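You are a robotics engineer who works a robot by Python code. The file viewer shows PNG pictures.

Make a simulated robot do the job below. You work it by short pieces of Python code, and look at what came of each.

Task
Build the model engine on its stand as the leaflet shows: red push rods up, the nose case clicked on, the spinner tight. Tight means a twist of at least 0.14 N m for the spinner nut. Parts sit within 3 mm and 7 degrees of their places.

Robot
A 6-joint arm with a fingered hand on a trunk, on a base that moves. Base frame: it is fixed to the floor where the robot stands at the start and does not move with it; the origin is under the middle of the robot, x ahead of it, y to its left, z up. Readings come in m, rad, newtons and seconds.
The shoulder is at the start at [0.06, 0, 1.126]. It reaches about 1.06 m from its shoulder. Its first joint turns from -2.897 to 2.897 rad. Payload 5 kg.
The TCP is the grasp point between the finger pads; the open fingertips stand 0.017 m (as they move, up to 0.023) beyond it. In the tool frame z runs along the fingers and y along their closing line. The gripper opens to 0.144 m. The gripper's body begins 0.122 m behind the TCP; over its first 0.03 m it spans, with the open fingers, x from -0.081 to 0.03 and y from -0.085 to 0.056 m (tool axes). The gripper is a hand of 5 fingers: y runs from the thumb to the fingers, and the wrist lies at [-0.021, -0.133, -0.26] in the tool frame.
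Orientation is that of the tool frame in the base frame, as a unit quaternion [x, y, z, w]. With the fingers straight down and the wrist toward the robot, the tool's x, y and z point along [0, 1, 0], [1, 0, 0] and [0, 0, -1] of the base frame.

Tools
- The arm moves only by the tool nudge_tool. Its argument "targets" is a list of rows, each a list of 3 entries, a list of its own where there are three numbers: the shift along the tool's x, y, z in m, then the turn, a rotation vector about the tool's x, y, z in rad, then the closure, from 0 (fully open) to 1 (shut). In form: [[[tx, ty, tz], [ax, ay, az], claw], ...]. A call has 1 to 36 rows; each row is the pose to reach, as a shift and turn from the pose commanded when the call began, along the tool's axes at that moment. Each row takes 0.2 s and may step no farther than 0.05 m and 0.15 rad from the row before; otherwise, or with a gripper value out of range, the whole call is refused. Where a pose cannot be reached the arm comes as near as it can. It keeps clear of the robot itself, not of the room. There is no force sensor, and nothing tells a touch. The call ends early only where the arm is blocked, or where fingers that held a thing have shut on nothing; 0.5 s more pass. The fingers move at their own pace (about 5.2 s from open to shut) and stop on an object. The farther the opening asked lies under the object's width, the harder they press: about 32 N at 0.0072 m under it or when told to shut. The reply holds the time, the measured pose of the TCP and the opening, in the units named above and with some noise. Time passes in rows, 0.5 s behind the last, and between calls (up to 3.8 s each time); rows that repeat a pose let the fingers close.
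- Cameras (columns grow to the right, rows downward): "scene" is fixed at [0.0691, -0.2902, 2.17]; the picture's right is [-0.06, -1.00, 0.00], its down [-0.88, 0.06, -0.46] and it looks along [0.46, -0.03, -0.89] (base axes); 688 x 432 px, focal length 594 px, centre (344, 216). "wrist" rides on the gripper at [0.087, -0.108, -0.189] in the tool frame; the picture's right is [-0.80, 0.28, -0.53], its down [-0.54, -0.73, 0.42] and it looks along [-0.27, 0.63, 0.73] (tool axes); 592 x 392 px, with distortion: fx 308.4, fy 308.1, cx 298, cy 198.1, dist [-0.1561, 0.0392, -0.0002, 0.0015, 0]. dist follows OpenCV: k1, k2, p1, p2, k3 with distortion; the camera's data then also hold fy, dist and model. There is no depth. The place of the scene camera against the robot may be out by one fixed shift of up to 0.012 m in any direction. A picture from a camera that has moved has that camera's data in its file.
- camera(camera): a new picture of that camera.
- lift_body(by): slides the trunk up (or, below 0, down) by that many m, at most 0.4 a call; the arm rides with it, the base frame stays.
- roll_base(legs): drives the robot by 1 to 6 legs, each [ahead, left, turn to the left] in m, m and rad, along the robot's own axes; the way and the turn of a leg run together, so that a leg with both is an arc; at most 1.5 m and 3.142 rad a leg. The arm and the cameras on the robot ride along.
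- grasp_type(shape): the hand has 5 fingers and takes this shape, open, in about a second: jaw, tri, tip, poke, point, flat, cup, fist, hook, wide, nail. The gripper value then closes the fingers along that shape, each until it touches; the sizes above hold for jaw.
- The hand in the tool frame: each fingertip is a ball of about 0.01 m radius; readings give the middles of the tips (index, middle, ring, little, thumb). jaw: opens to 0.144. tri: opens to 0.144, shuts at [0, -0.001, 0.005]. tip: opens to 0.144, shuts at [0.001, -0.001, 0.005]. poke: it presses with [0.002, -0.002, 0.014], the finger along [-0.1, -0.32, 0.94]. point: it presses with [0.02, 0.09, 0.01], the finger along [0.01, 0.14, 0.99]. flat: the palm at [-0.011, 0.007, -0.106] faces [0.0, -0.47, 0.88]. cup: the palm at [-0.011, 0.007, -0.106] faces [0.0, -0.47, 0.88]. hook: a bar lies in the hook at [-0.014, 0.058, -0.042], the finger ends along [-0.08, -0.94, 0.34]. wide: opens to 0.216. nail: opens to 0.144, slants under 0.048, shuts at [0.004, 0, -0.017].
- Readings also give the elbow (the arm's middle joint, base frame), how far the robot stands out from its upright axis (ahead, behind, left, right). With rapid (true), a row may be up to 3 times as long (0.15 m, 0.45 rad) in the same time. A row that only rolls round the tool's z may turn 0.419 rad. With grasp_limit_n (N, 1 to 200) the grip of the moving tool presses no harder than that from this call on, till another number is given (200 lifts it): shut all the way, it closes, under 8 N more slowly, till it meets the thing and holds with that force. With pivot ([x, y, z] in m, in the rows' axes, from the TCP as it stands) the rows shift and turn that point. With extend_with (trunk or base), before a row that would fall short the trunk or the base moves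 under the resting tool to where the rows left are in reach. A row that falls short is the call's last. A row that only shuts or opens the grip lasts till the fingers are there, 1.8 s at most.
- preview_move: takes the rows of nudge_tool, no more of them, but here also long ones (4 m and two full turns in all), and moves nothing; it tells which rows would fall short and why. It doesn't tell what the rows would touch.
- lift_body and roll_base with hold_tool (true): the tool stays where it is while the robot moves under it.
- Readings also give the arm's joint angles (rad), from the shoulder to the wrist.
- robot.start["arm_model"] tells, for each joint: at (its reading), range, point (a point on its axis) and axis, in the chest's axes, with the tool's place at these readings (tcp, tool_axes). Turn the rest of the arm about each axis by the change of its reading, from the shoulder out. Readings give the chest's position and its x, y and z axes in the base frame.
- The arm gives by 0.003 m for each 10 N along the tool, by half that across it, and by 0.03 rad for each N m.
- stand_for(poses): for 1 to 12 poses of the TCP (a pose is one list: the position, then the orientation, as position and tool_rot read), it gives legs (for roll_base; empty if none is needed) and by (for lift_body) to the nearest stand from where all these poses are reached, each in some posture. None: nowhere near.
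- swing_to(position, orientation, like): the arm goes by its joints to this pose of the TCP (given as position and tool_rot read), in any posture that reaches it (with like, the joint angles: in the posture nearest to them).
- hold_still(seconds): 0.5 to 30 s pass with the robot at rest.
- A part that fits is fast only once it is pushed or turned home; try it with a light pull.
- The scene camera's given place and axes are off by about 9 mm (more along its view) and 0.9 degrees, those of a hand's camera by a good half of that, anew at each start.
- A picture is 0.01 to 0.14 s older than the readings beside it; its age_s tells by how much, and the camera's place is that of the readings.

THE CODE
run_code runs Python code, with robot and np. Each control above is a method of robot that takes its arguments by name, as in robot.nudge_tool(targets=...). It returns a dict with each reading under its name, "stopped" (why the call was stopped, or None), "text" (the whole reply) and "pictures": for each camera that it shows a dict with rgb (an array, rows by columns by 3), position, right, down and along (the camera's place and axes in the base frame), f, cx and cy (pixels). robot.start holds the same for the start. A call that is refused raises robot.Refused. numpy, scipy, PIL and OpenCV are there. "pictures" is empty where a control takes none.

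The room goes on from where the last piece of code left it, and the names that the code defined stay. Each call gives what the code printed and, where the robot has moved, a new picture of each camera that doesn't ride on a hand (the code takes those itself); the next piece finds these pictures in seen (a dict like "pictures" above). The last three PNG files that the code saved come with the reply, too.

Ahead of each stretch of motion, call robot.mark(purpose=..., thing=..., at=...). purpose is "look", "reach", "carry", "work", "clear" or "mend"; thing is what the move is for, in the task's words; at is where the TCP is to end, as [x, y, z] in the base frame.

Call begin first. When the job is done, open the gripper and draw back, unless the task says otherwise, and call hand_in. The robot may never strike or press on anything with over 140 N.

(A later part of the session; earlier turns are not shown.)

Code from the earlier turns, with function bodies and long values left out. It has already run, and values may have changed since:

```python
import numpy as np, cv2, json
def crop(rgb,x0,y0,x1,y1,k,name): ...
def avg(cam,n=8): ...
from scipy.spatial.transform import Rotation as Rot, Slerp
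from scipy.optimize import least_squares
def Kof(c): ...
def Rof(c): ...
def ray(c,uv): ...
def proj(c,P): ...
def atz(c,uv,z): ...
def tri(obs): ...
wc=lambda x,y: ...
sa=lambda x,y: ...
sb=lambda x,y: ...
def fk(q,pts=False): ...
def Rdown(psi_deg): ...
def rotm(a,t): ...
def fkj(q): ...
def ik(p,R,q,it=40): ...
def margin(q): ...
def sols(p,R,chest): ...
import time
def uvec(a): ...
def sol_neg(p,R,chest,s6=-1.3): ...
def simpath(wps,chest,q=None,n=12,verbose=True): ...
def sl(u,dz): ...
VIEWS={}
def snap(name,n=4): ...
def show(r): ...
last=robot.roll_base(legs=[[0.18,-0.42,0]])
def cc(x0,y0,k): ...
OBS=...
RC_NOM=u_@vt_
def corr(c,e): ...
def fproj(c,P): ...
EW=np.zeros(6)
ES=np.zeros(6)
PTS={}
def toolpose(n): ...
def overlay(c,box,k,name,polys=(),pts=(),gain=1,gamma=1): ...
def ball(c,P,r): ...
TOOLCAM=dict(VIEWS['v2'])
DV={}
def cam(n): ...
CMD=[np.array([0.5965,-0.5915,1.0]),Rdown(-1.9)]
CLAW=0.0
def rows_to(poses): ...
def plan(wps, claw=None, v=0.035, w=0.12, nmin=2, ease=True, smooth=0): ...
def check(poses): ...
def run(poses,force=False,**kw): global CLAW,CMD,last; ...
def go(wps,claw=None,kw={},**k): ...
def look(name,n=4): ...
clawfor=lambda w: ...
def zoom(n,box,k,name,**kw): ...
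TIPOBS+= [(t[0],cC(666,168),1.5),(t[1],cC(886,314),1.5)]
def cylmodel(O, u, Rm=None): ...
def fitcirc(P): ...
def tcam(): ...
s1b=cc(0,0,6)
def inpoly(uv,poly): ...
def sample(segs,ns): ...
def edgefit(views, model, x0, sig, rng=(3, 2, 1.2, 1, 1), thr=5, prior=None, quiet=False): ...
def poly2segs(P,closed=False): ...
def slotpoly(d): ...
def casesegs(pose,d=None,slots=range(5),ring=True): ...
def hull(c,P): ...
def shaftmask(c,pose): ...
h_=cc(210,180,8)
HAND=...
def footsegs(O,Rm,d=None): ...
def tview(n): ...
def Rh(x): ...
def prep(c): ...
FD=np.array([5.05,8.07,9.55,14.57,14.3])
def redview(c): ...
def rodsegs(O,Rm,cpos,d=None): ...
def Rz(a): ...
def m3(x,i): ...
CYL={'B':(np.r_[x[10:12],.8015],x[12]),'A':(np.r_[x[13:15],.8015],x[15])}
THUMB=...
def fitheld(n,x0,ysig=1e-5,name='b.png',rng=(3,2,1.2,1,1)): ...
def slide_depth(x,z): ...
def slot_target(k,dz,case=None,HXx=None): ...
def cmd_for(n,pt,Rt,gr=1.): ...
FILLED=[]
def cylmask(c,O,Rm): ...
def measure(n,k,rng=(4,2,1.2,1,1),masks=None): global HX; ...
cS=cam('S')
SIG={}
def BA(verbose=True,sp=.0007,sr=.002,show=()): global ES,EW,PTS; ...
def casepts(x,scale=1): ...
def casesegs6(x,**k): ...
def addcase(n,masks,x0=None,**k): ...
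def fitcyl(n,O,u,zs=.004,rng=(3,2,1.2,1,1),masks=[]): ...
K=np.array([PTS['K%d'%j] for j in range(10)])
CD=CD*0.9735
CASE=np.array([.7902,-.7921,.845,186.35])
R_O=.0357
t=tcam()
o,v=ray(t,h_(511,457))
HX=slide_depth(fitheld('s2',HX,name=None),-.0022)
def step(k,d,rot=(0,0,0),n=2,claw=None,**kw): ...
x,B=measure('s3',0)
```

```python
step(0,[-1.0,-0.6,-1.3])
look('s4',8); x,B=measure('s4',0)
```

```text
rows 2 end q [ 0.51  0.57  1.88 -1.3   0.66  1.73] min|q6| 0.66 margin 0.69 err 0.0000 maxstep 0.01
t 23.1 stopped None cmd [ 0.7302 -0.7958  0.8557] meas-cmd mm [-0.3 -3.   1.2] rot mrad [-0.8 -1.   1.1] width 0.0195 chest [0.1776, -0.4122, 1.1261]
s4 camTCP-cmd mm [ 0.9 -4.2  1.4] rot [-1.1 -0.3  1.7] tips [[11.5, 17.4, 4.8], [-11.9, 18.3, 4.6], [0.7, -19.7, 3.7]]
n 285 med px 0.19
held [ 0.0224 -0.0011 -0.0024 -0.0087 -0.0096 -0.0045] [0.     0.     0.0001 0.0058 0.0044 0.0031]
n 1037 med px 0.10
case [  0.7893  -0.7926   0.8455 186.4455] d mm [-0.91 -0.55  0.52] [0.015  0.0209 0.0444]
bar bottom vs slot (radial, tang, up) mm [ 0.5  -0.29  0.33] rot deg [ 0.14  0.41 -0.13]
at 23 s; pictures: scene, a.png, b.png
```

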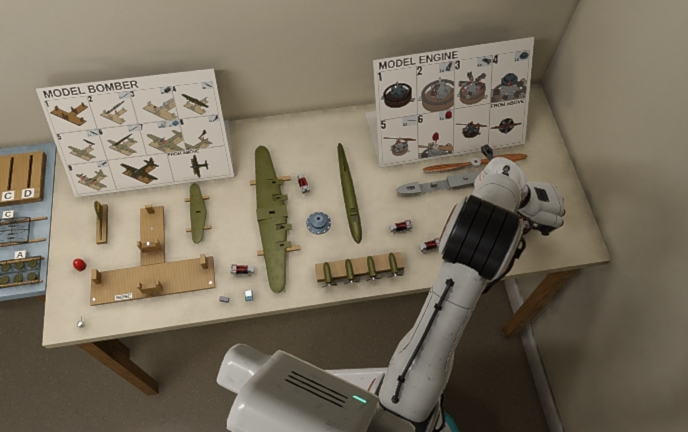

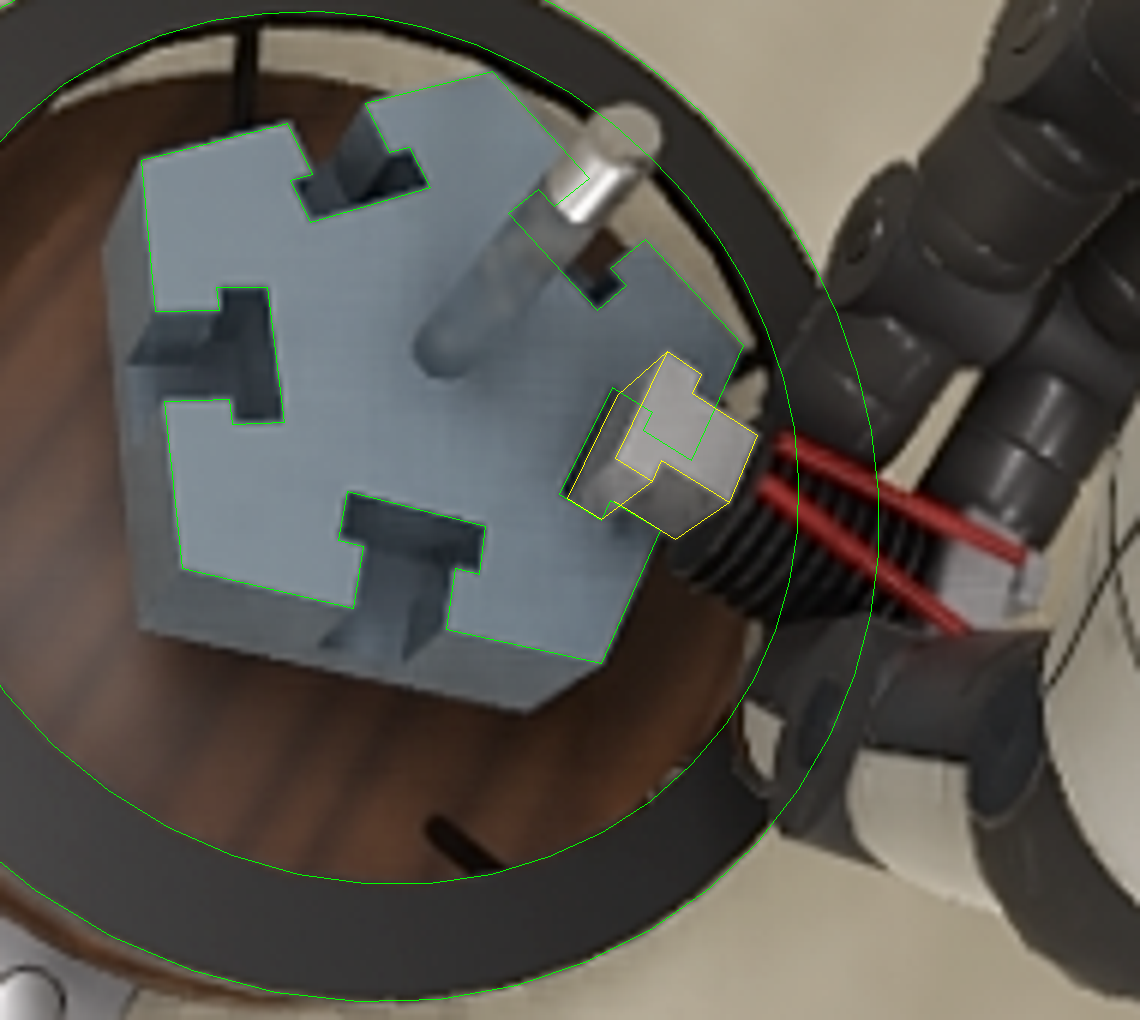

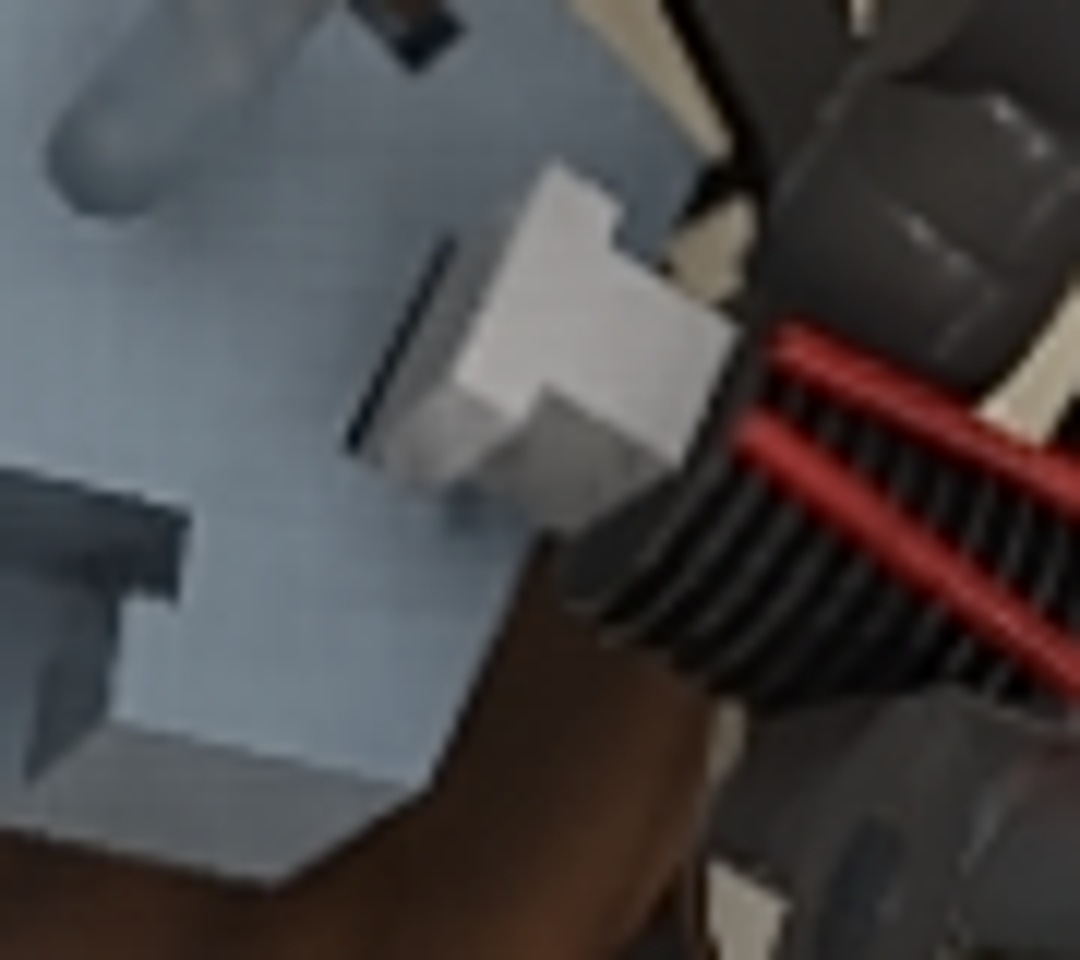

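```python
def steps(k,ds,claw=None,**kw):
    Rm=Rz(CASE[3]+72*k); return run([(CMD[0]+Rm@np.array(d)*1e-3,CMD[1],CLAW if claw is None else claw) for d in ds],**kw)
steps(0,[[-.6,.25,0],[-.6,.25,-1],[-.6,.25,-2.5]])
look('s5',8); x,B=measure('s5',0)
```

```text
rows 3 end q [ 0.51  0.57  1.87 -1.31  0.66  1.74] min|q6| 0.66 margin 0.69 err 0.0000 maxstep 0.01
t 24.1 stopped None cmd [ 0.7308 -0.796   0.8532] meas-cmd mm [-1.1 -3.   3.4] rot mrad [ 1.3 -2.9 -0.8] width 0.0195 chest [0.1774, -0.4122, 1.1261]
s5 camTCP-cmd mm [ 1.6 -3.3  0.7] rot [ 0.2 -2.6  0.7] tips [[11.5, 17.4, 4.8], [-11.0, 18.9, 5.0], [-1.2, -19.8, 2.9]]
n 276 med px 0.19
held [ 0.0223 -0.0011 -0.0037 -0.0065  0.0271 -0.005 ] [0.     0.     0.0001 0.0064 0.0043 0.0031]
n 1034 med px 0.10
case [  0.7898  -0.7921   0.844  186.4553] d mm [-0.37  0.05 -0.96] [0.0151 0.0207 0.0444]
bar bottom vs slot (radial, tang, up) mm [-0.74 -0.29  0.55] rot deg [ 0.21  2.65 -0.22]
at 24 s; pictures: scene, a.png, b.png
```

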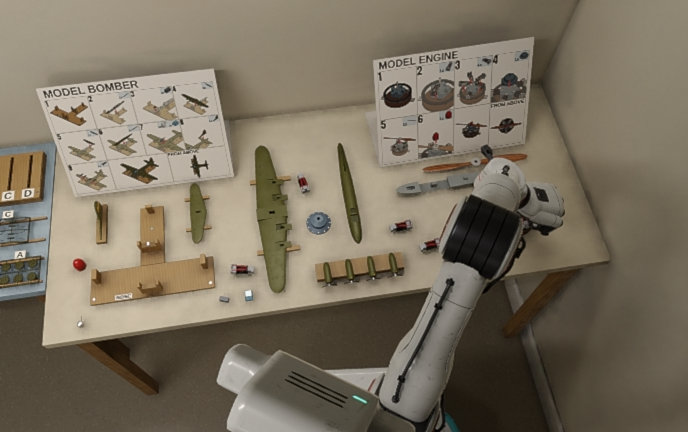

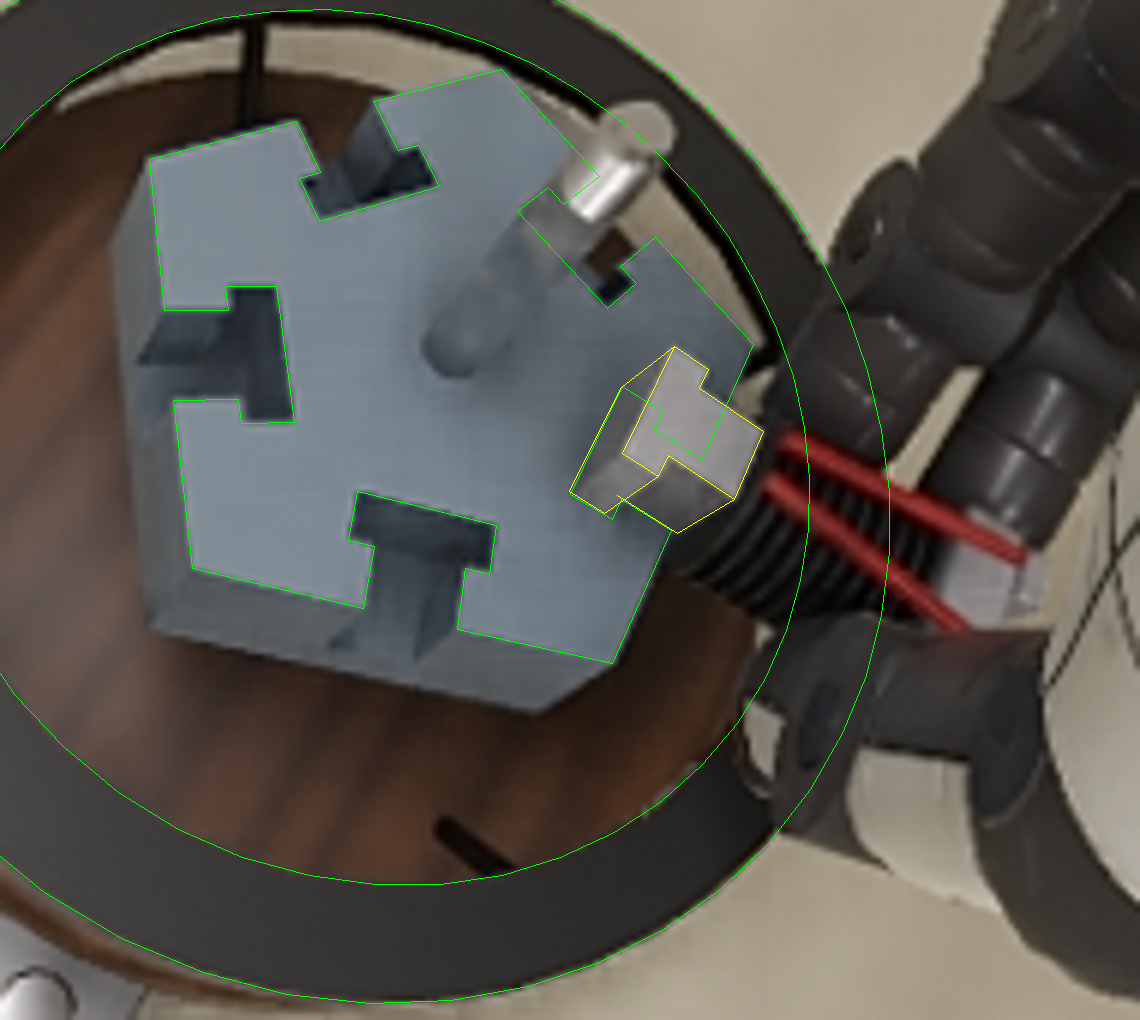

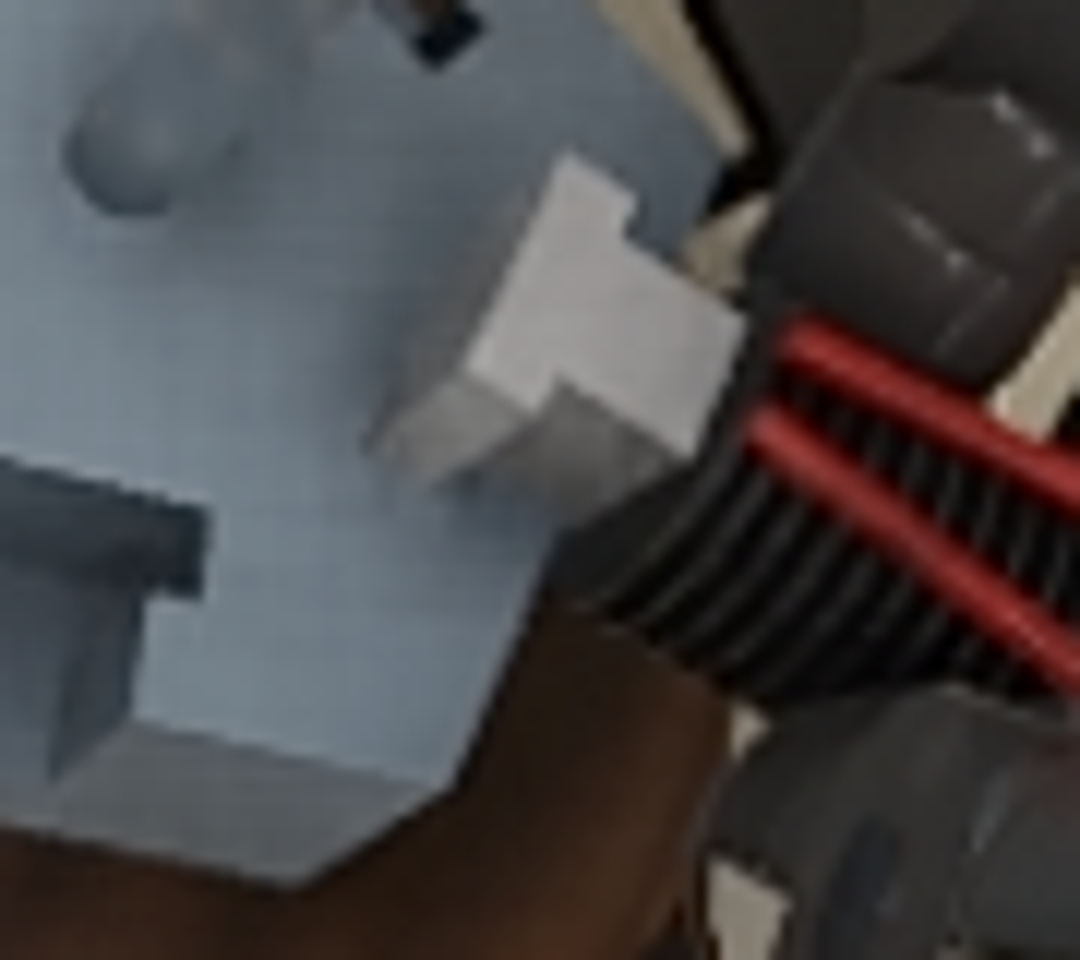

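```python
steps(0,[[0,.3,1.0],[.1,.7,1.0]])
look('s6',8); x,B=measure('s6',0)
```

```text
rows 2 end q [ 0.51  0.57  1.87 -1.3   0.66  1.74] min|q6| 0.66 margin 0.69 err 0.0000 maxstep 0.00
t 24.7 stopped None cmd [ 0.7308 -0.7967  0.8542] meas-cmd mm [-0.8 -2.4  2. ] rot mrad [-1.   3.   1.1] width 0.0192 chest [0.1775, -0.4122, 1.126]
s6 camTCP-cmd mm [ 0.9 -3.1 -0. ] rot [-2.   1.2  0.4] tips [[11.5, 17.4, 4.8], [-12.0, 18.7, 4.7], [-0.2, -20.3, 2.8]]
n 275 med px 0.26
held [ 0.0231 -0.0011 -0.0033  0.0051  0.0005 -0.0114] [0.     0.     0.0001 0.0067 0.005  0.0034]
n 1023 med px 0.18
case [  0.7892  -0.7931   0.8445 186.4556] d mm [-0.95 -1.   -0.48] [0.0155 0.0214 0.0454]
bar bottom vs slot (radial, tang, up) mm [-0.98 -0.59 -0.54] rot deg [ 0.97  0.9  -0.62]
at 25 s; pictures: scene, a.png, b.png
```

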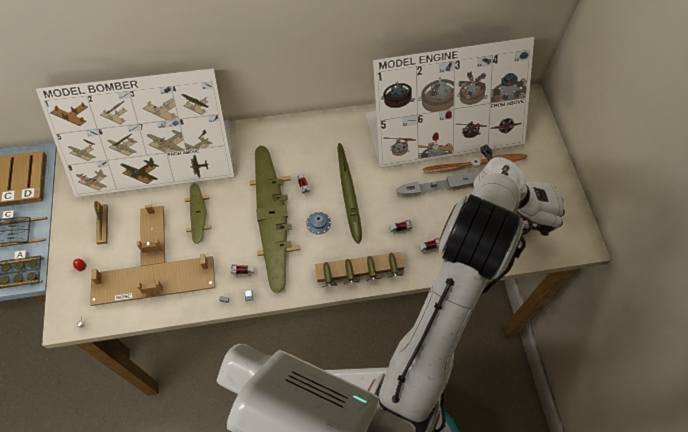

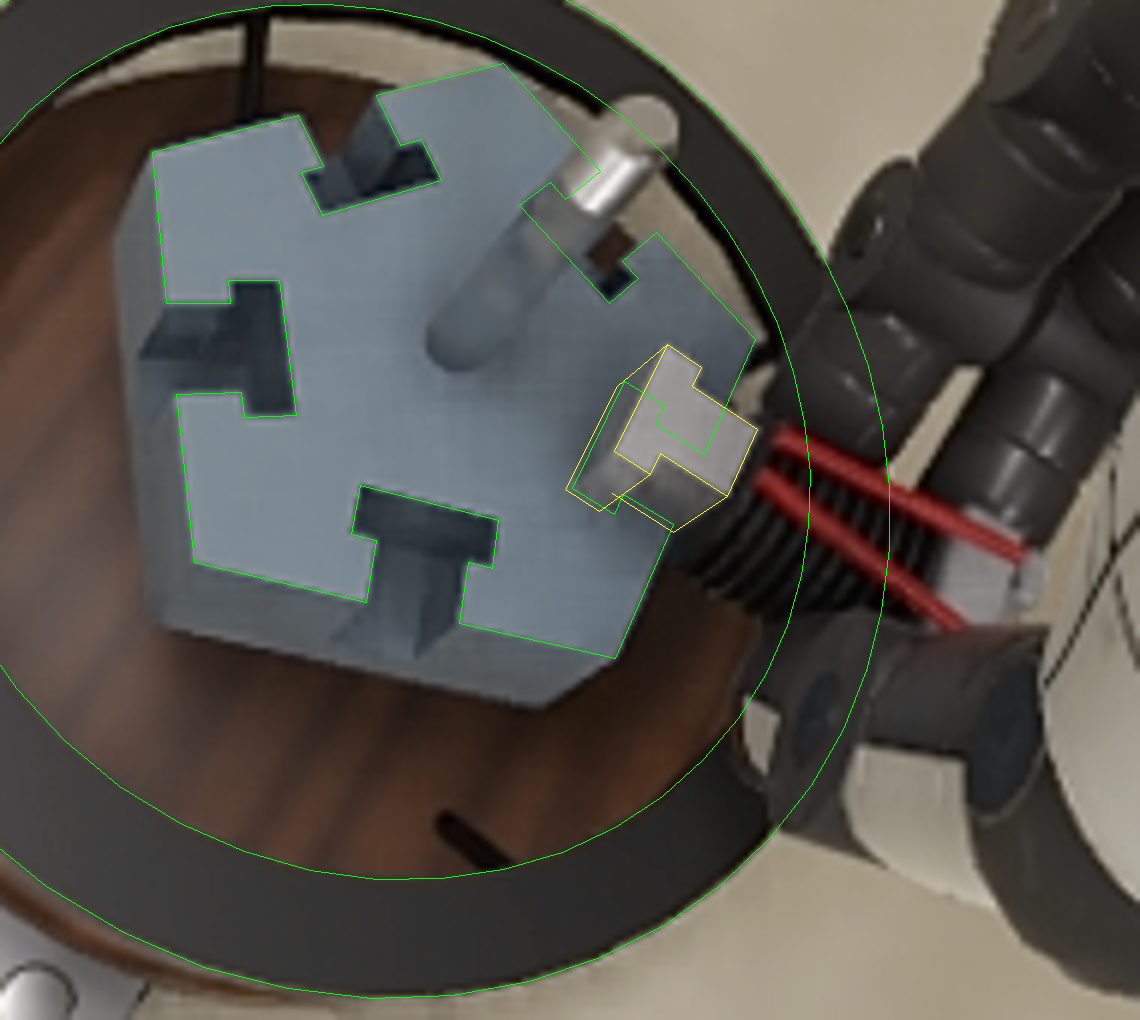

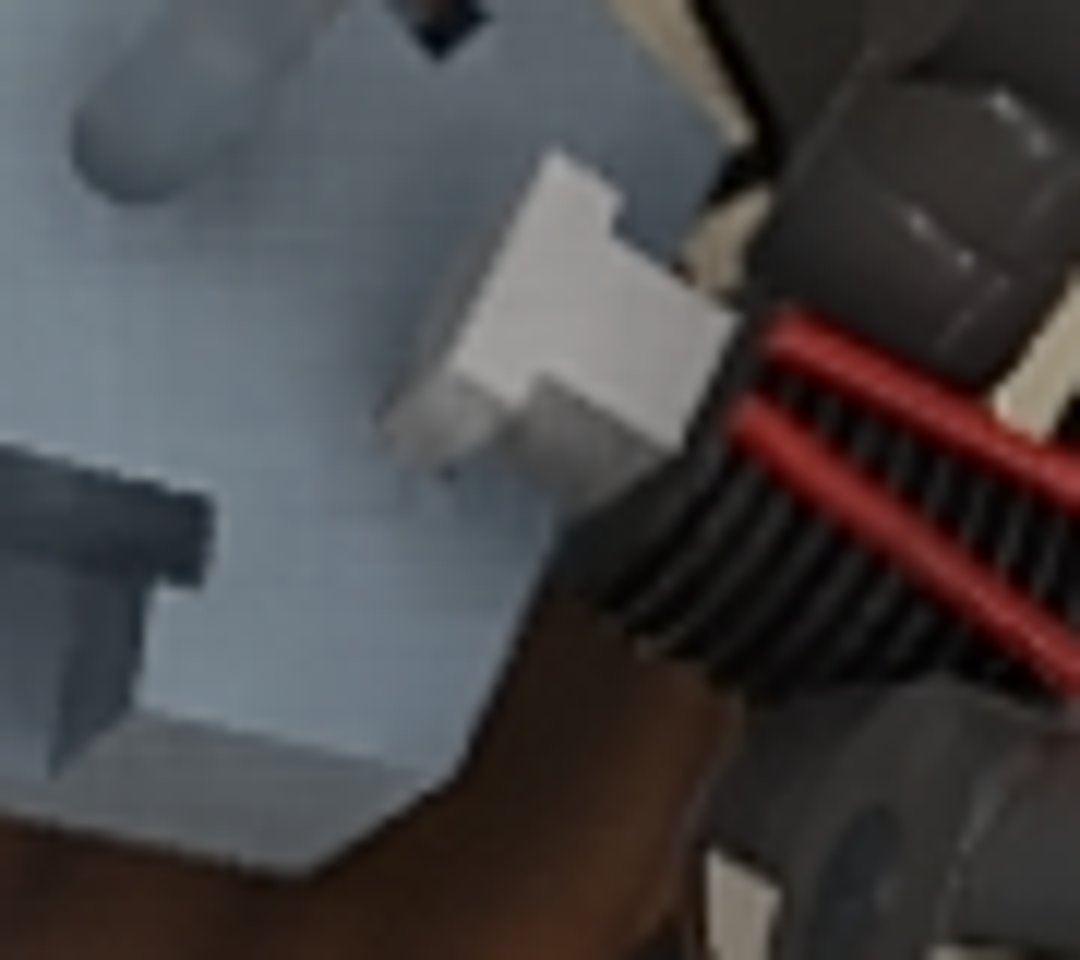

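```python
steps(0,[[.3,.4,-2],[.3,.5,-5],[.3,.5,-8]])
look('s7',8)
def footsegs(O,Rm,d=None):
    n,b,u1,u0,h=FD if d is None else d
    S=poly2segs([(0,-n,0),(-u1,-n,0),(-u1,-b,0),(-u0,-b,0),(-u0,b,0),(-u1,b,0),(-u1,n,0),(0,n,0)],True)
    if not TOPONLY: S+=poly2segs([(-u0,b,0),(-u0,b,-h),(-u0,-b,-h),(-u1,-b,-h),(-u1,-b,0)])+poly2segs([(-u1+.5,-n,-h),(0,-n,-h),(0,-n,0)])
    return [(O+Rm@a*1e-3,O+Rm@b*1e-3) for a,b in S]
TOPONLY=True
x,B=measure('s7',0)
```

```text
rows 3 end q [ 0.51  0.59  1.87 -1.32  0.65  1.76] min|q6| 0.65 margin 0.69 err 0.0001 maxstep 0.02
t 25.6 stopped None cmd [ 0.7305 -0.7972  0.8462] meas-cmd mm [-0.  -1.8  0.3] rot mrad [-0.9  1.   1.1] width 0.0192 chest [0.1776, -0.4121, 1.1261]
s7 camTCP-cmd mm [ 1.9 -3.6 -1.4] rot [-1.3 -1.2  4.1] tips [[11.5, 17.4, 4.8], [-12.0, 18.7, 4.7], [-0.2, -20.3, 2.8]]
n 220 med px 0.24
held [ 0.0229 -0.0011 -0.0031 -0.0037  0.0081 -0.0109] [0.     0.     0.0001 0.0081 0.0058 0.0038]
n 1048 med px 0.10
case [  0.7901  -0.7936   0.8437 186.5174] d mm [-0.13 -1.46 -1.31] [0.0146 0.02   0.0418]
bar bottom vs slot (radial, tang, up) mm [-0.88 -0.32 -9.09] rot deg [ 0.44  1.48 -0.43]
at 26 s; pictures: scene, a.png, b.png
```

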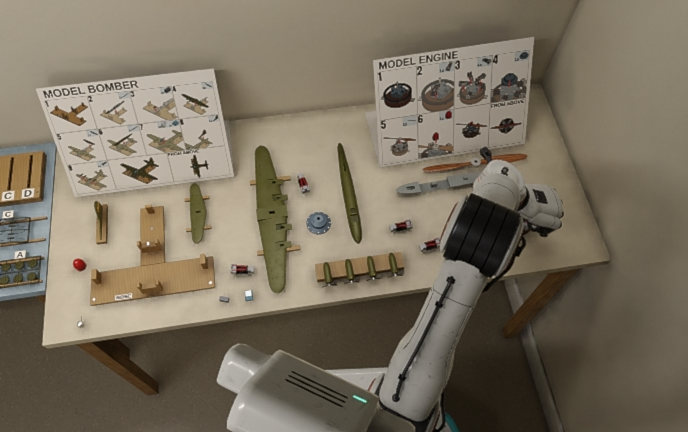

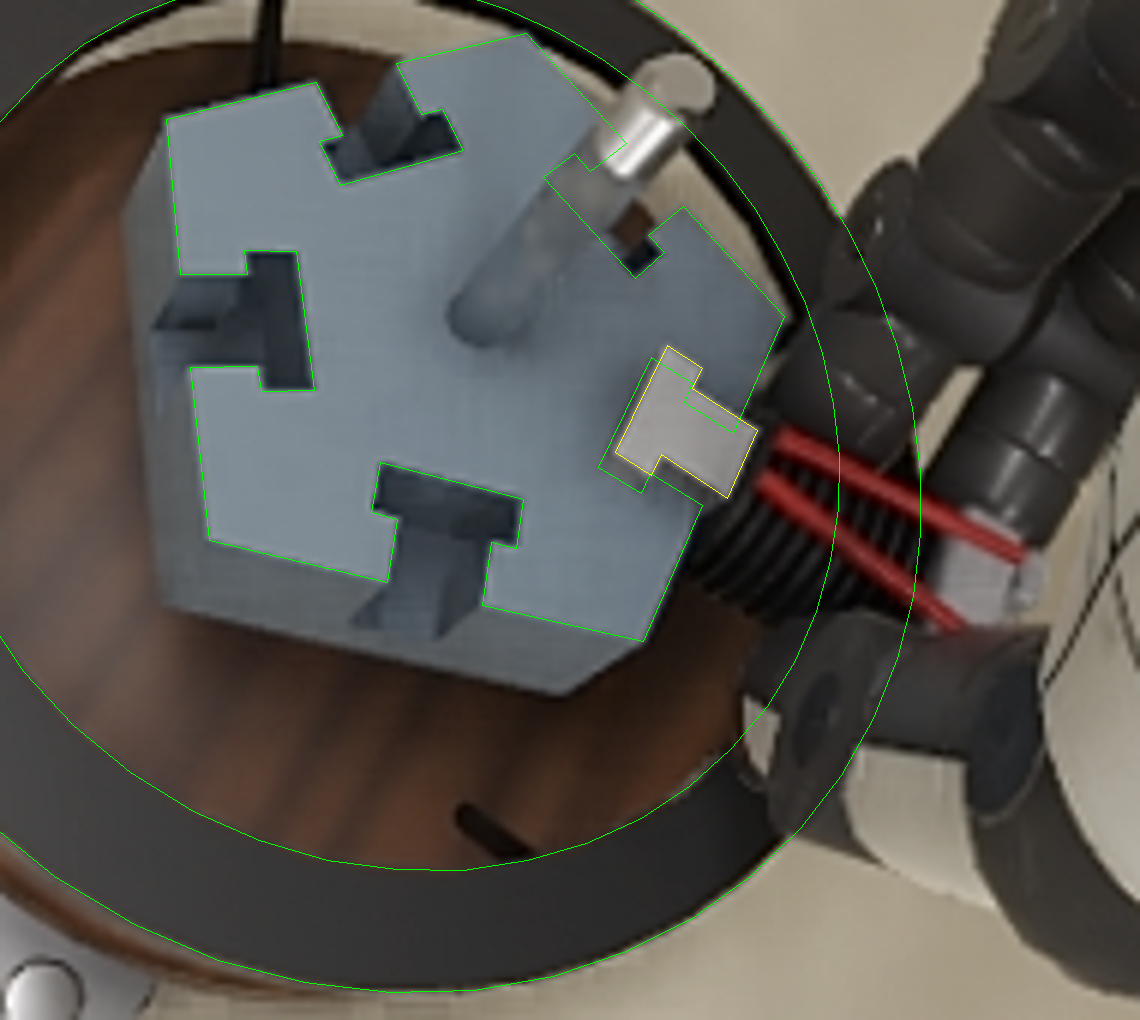

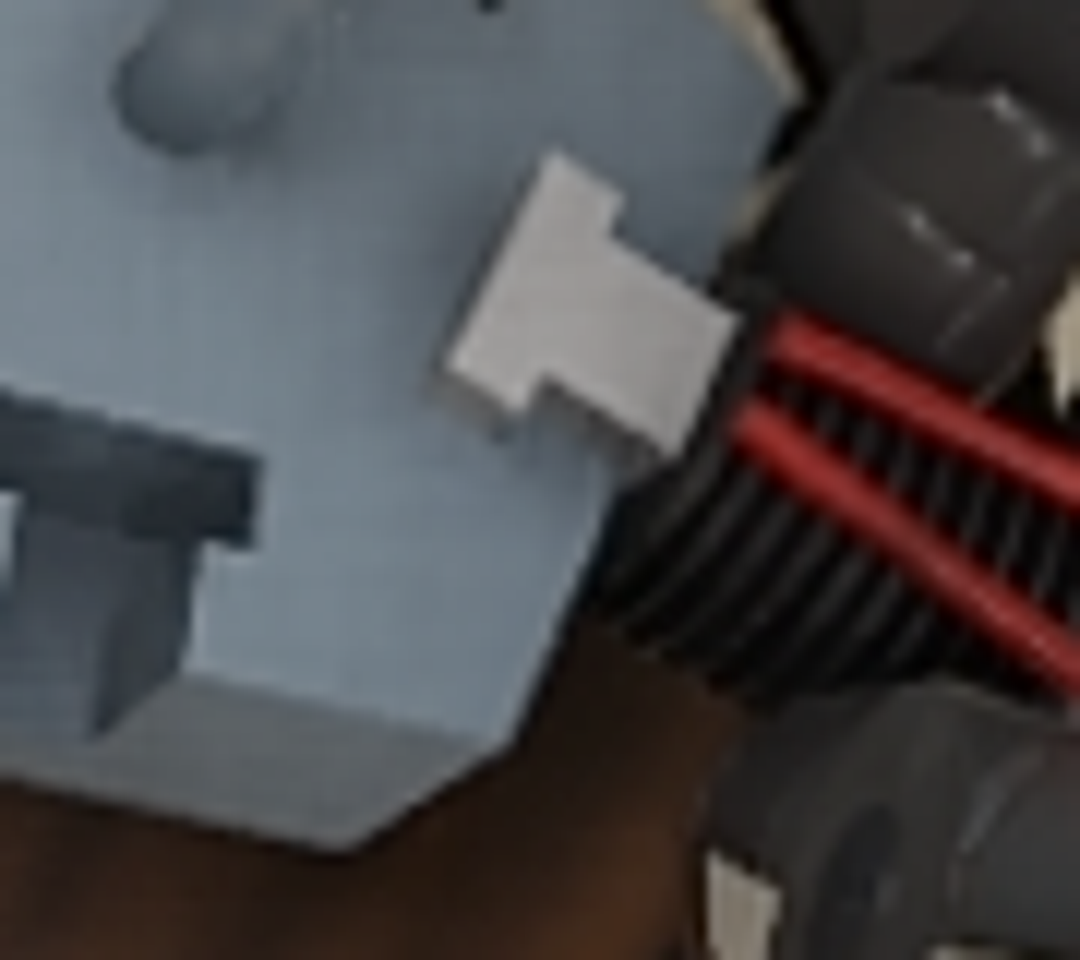

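```python
def vheight(c,top,bot,z):
    P=atz(c,top,z); zs=np.linspace(-.08,.08,641); e=[np.linalg.norm(fproj(c,P-[0,0,d])[0]-bot) for d in zs]; return zs[np.argmin(e)],min(e)
f=cc(150,160,6); c=cam('s7'); z=x[2]
print('slot',vheight(c,f(387,581),f(352,626),z),vheight(c,f(483,604),f(438,641),z),'case',vheight(c,f(643,641),f(563,695),z),'shaft',vheight(c,tuple(fproj(c,x[:3])[0]),f(676,88),z))
steps(0,[[.2,0,-3],[.2,0,-6]])
look('s8',8); x,B=measure('s8',0)
```

```text
slot (np.float64(0.01525), np.float64(1.469551430100765)) (np.float64(0.01525), np.float64(0.14708408037747872)) case (np.float64(0.024249999999999994), np.float64(0.4920309902787588)) shaft (np.float64(-0.053750000000000006), np.float64(0.6678667483278492))
rows 2 end q [ 0.51  0.6   1.87 -1.34  0.64  1.78] min|q6| 0.64 margin 0.69 err 0.0001 maxstep 0.01
t 26.2 stopped None cmd [ 0.7303 -0.7973  0.8402] meas-cmd mm [-0.4 -3.   2.1] rot mrad [-0.9  1.   1.1] width 0.0192 chest [0.1776, -0.412, 1.1261]
s8 camTCP-cmd mm [ 2.5 -2.6  0.8] rot [-0.  -0.6  2.7] tips [[11.5, 17.4, 4.8], [-12.0, 18.7, 4.7], [-0.2, -20.3, 2.8]]
n 221 med px 0.25
held [ 0.023  -0.0011 -0.0031 -0.0058  0.0099 -0.011 ] [0.     0.     0.0001 0.0082 0.0059 0.0038]
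n 1051 med px 0.10
case [  0.7906  -0.7919   0.8446 186.4365] d mm [ 0.4   0.2  -0.41] [0.0147 0.0196 0.041 ]
bar bottom vs slot (radial, tang, up) mm [ -0.64   0.42 -13.8 ] rot deg [ 0.25  1.55 -0.43]
at 26 s; pictures: scene, a.png, b.png
```

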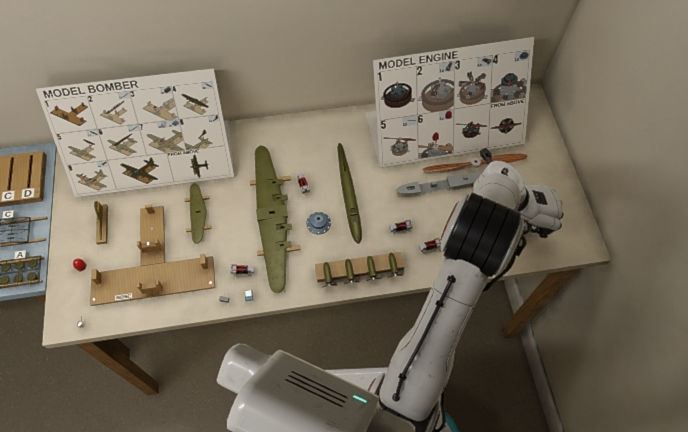

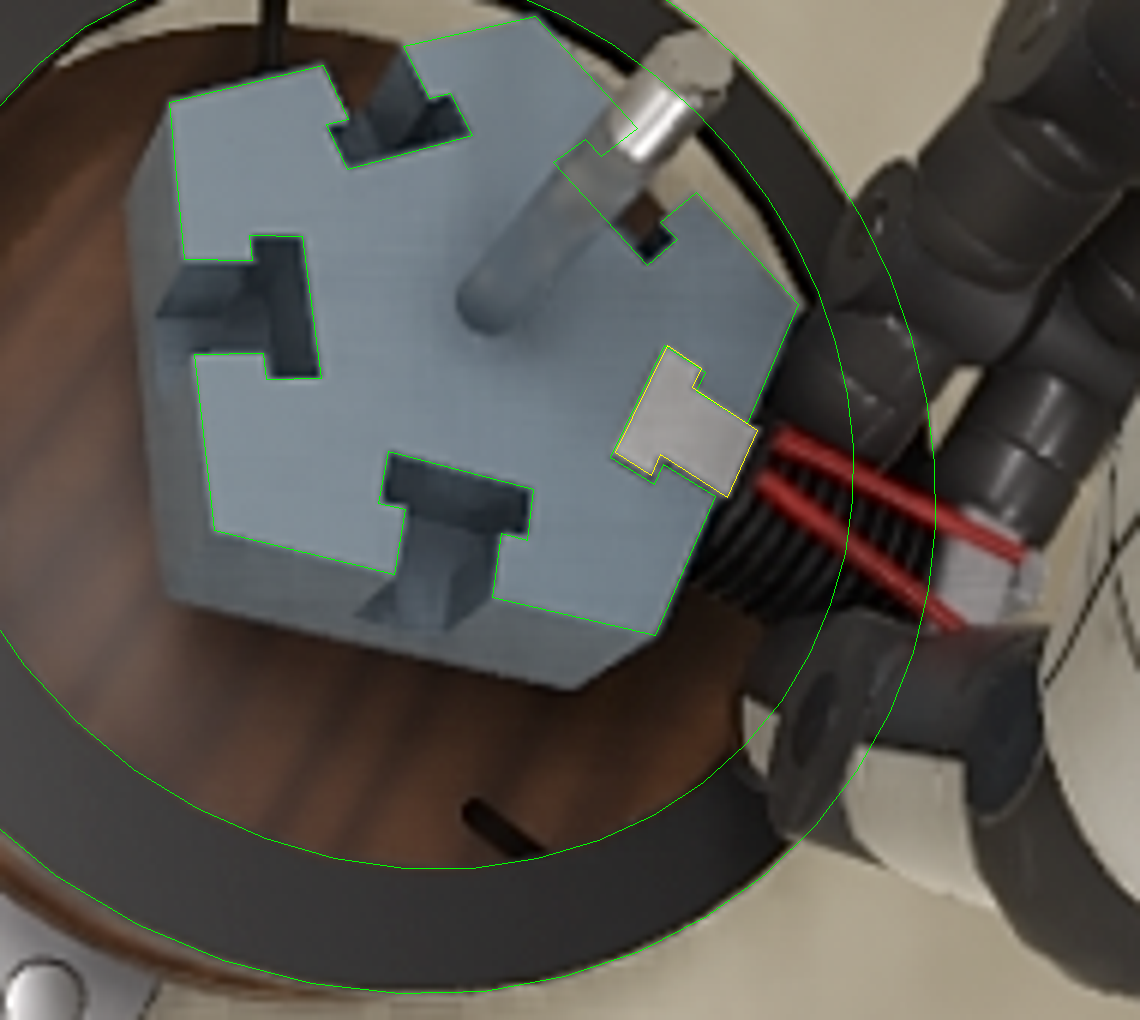

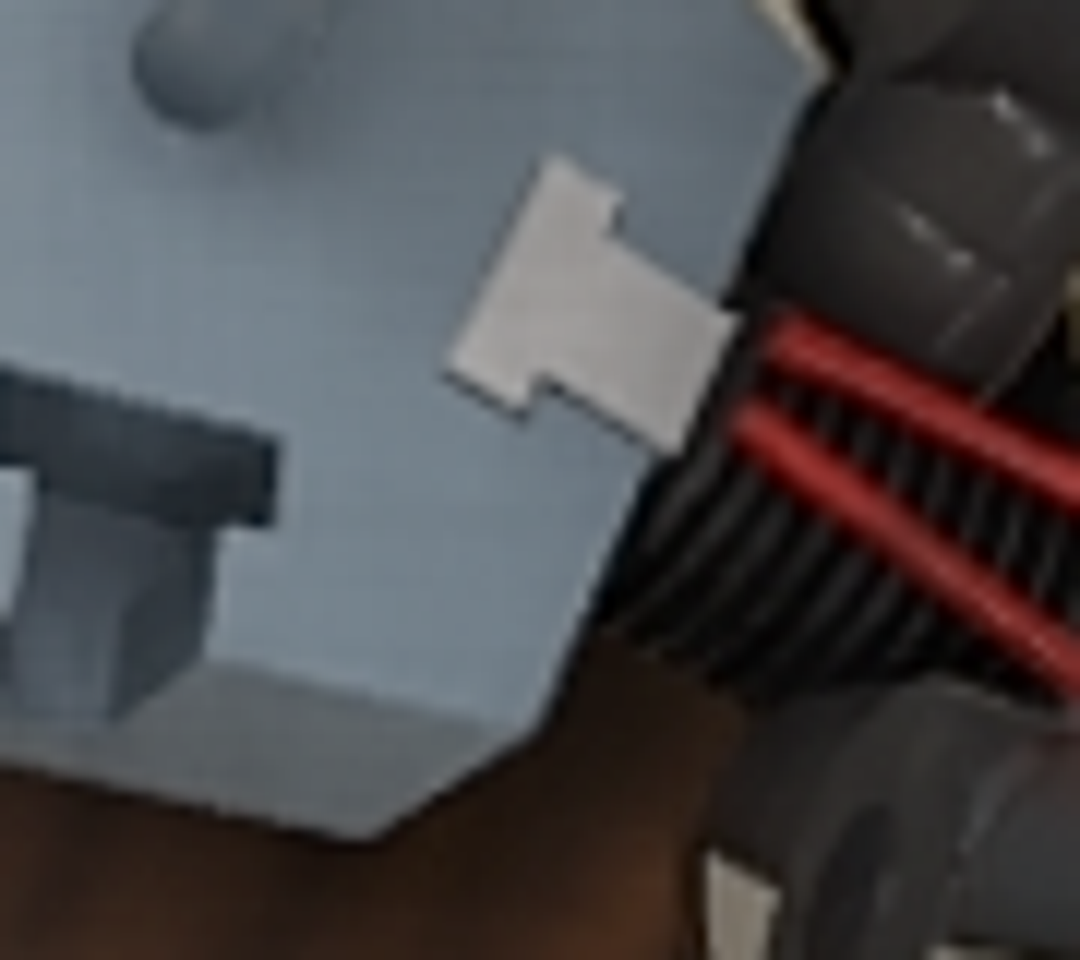

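```python
steps(0,[[0,0,-1.5]])
robot.mark(purpose='clear',thing='first cylinder',at=(CMD[0]+[0,0,.04]).tolist())
op=clawfor(.038)
P=[(CMD[0].copy(),CMD[1].copy(),op)]+plan([(CMD[0]+[-.002,0,.04],CMD[1])],claw=op,v=.02)
run(P)
c=look('s9',8)
crop(c['rgb'],130,130,350,330,5,'a.png')
x,sd=fitcyl('s9',CASE[:3]+Rz(CASE[3])@[R_O,0,0],CASE[3],masks=[THUMB]); print(x,sd, Rz(CASE[3]).T@(x[:3]-CASE[:3]))
```

```text
rows 1 end q [ 0.51  0.6   1.87 -1.34  0.64  1.79] min|q6| 0.64 margin 0.69 err 0.0001 maxstep 0.02
t 26.5 stopped None cmd [ 0.7303 -0.7973  0.8387] meas-cmd mm [-0.3 -2.9  3.5] rot mrad [-0.9  1.   1.1] width 0.0192 chest [0.1775, -0.412, 1.1261]
rows 6 end q [ 0.51  0.52  1.88 -1.25  0.68  1.65] min|q6| 0.64 margin 0.69 err 0.0001 maxstep 0.04
t 28.9 stopped None cmd [ 0.7283 -0.7973  0.8787] meas-cmd mm [ 0.4 -1.8  2.4] rot mrad [-0.9  1.   1.1] width 0.0382 chest [0.1775, -0.4121, 1.1261]
s9 camTCP-cmd mm [ 1.6 -3.1  1.9] rot [-0.6 -0.8  0.1] tips [[12.2, 28.6, 5.5], [-12.2, 28.9, 4.8], [0.5, -30.5, 3.5]]
[  0.753   -0.7991   0.8412 181.7605] [0.0002 0.0008 0.0015 0.2512] [ 0.0377  0.0028 -0.0038]
at 29 s; pictures: scene, a.png
```

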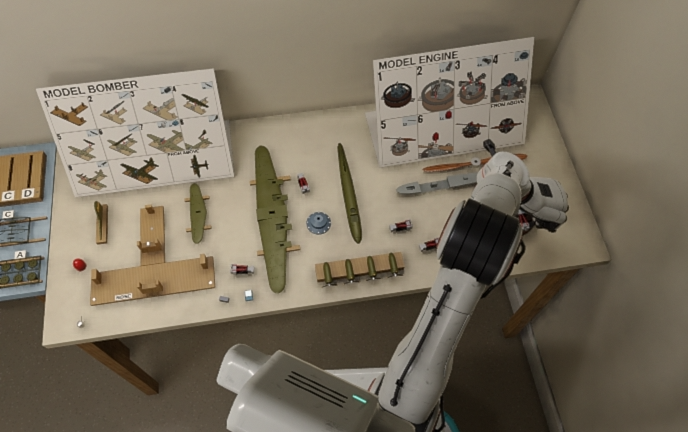

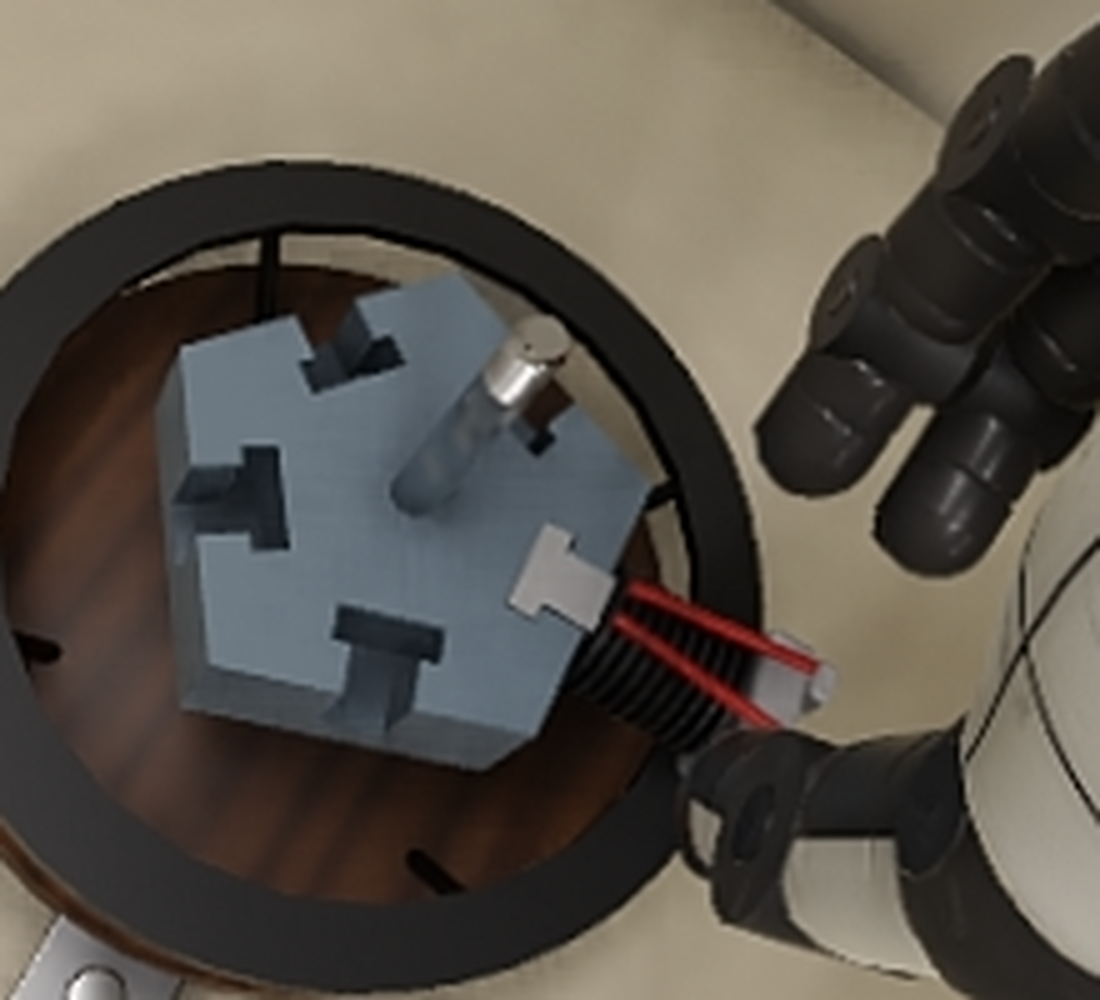

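```python
def checkseat(n,ks,masks=(),name='a.png',box=(140,140,350,320),k_=6,foot=True):
    global TOPONLY
    TOPONLY=True
    c=corr(VIEWS[n],EW); ms=list(masks)+[shaftmask(c,CASE)]
    x,sd=edgefit([(c,ms+[cylmask(c,CASE[:3]+Rz(CASE[3]+72*j)@[R_O,0,0],Rz(CASE[3]+72*j)) for j in FILLED])],lambda x,i:casesegs(x,slots=[j for j in range(5) if j not in FILLED]),CASE,[.003,.003,.001,.5],thr=2,quiet=True); print('case',x)
    polys=[]
    for k in ks:
        R0=Rz(x[3]+72*k)
        def m(y,i):
            O=x[:3]+R0@(y[:3]+[R_O,0,0]); Rm=R0@Rot.from_rotvec(y[3:]).as_matrix()
            return footsegs(O,Rm) if i==1 else rodsegs(O,Rm,c['position'])
        y,sd=edgefit([(redview(c),ms)]+[(c,ms)]*foot,m,[0,0,-.0005,0,0,0],[.0005,.0005,.001,.03,.05,.05],thr=2,quiet=True); print('slot',k,'O mm',np.round(y[:3]*1e3,1),'deg',np.round(np.degrees(y[3:]),1),'+-',np.round(np.degrees(sd[3:]),1))
        polys+=[(s,'lime') for s in m(y,0)+m(y,1)]+[(s,'cyan') for s in m(np.r_[0,0,-.0005,0,0,0],0)]
    overlay(c,box,k_,name,polys=polys,gamma=.8); TOPONLY=False
FILLED=[0]
g=cc(130,130,5); OPENH=[np.array([g(*p) for p in [(670,790),(720,735),(800,725),(850,745),(960,715),(990,560),(930,585),(870,530),(800,505),(750,440),(815,290),(880,225),(930,80),(1100,20)]]+[(592,100),(592,392),(270,392)])]
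checkseat('s9',[0],OPENH)
```

```text
case [  0.7894  -0.7933   0.8459 186.2553]
slot 0 O mm [-0.3  0.3  0.2] deg [-1.5  1.7  1.3] +- [0.6 0.6 0.3]
at 29 s; pictures: a.png
```

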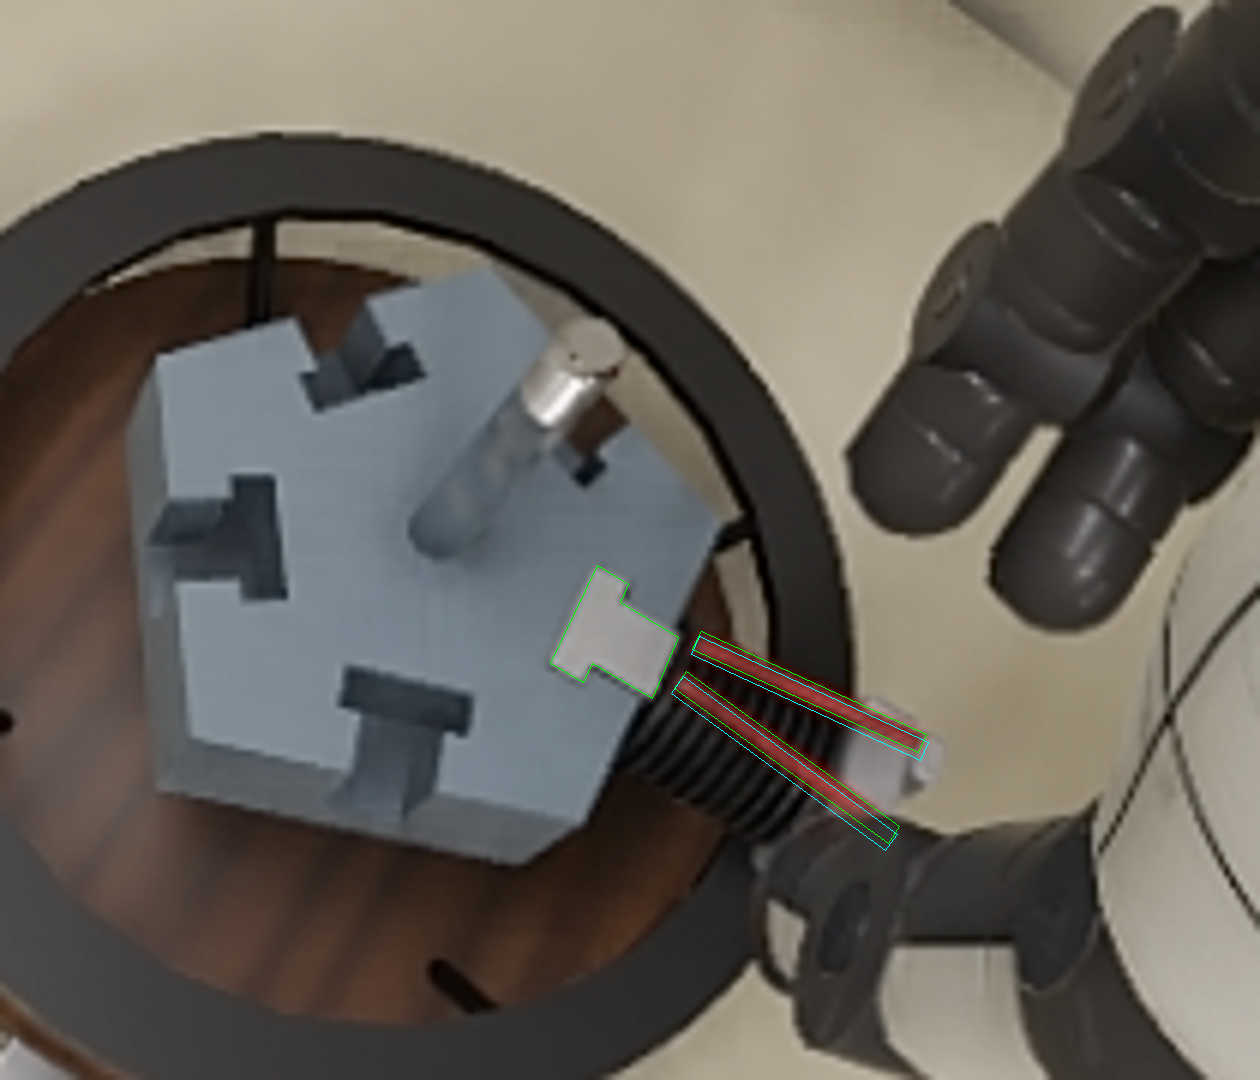

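```python
VIEWS['S9']=avg('scene',3); c=cam('S9'); q=np.array(last['joint angles']); pp,RR,J,ps=fkj(q); ps=ps+last['chest position']; ax=J[3:].T
print(last['stands out'],ps)
overlay(c,(400,130,600,330),6,'a.png',polys=[(ball(c,ps[4],.06),'lime')]+[([ps[4]-.1*ax[i],ps[4]+.1*ax[i]],col) for i,col in zip((3,4,5),('red','yellow','cyan'))])
overlay(cam('S'),(490,0,688,432),3,'b.png',gamma=.6)
overlay(cam('v2'),(400,0,592,392),3,'c.png',gamma=.8)
```

```text
[0.638, 0.319, 0.319, 0.471] [[ 0.2384 -0.4113  0.9547]
 [ 0.2385 -0.4111  1.1263]
 [ 0.421  -0.5131  1.4143]
 [ 0.5238 -0.5707  1.3445]
 [ 0.6888 -0.6636  1.1396]
 [ 0.6946 -0.7059  1.0842]]
at 29 s; pictures: a.png, b.png, c.png
```

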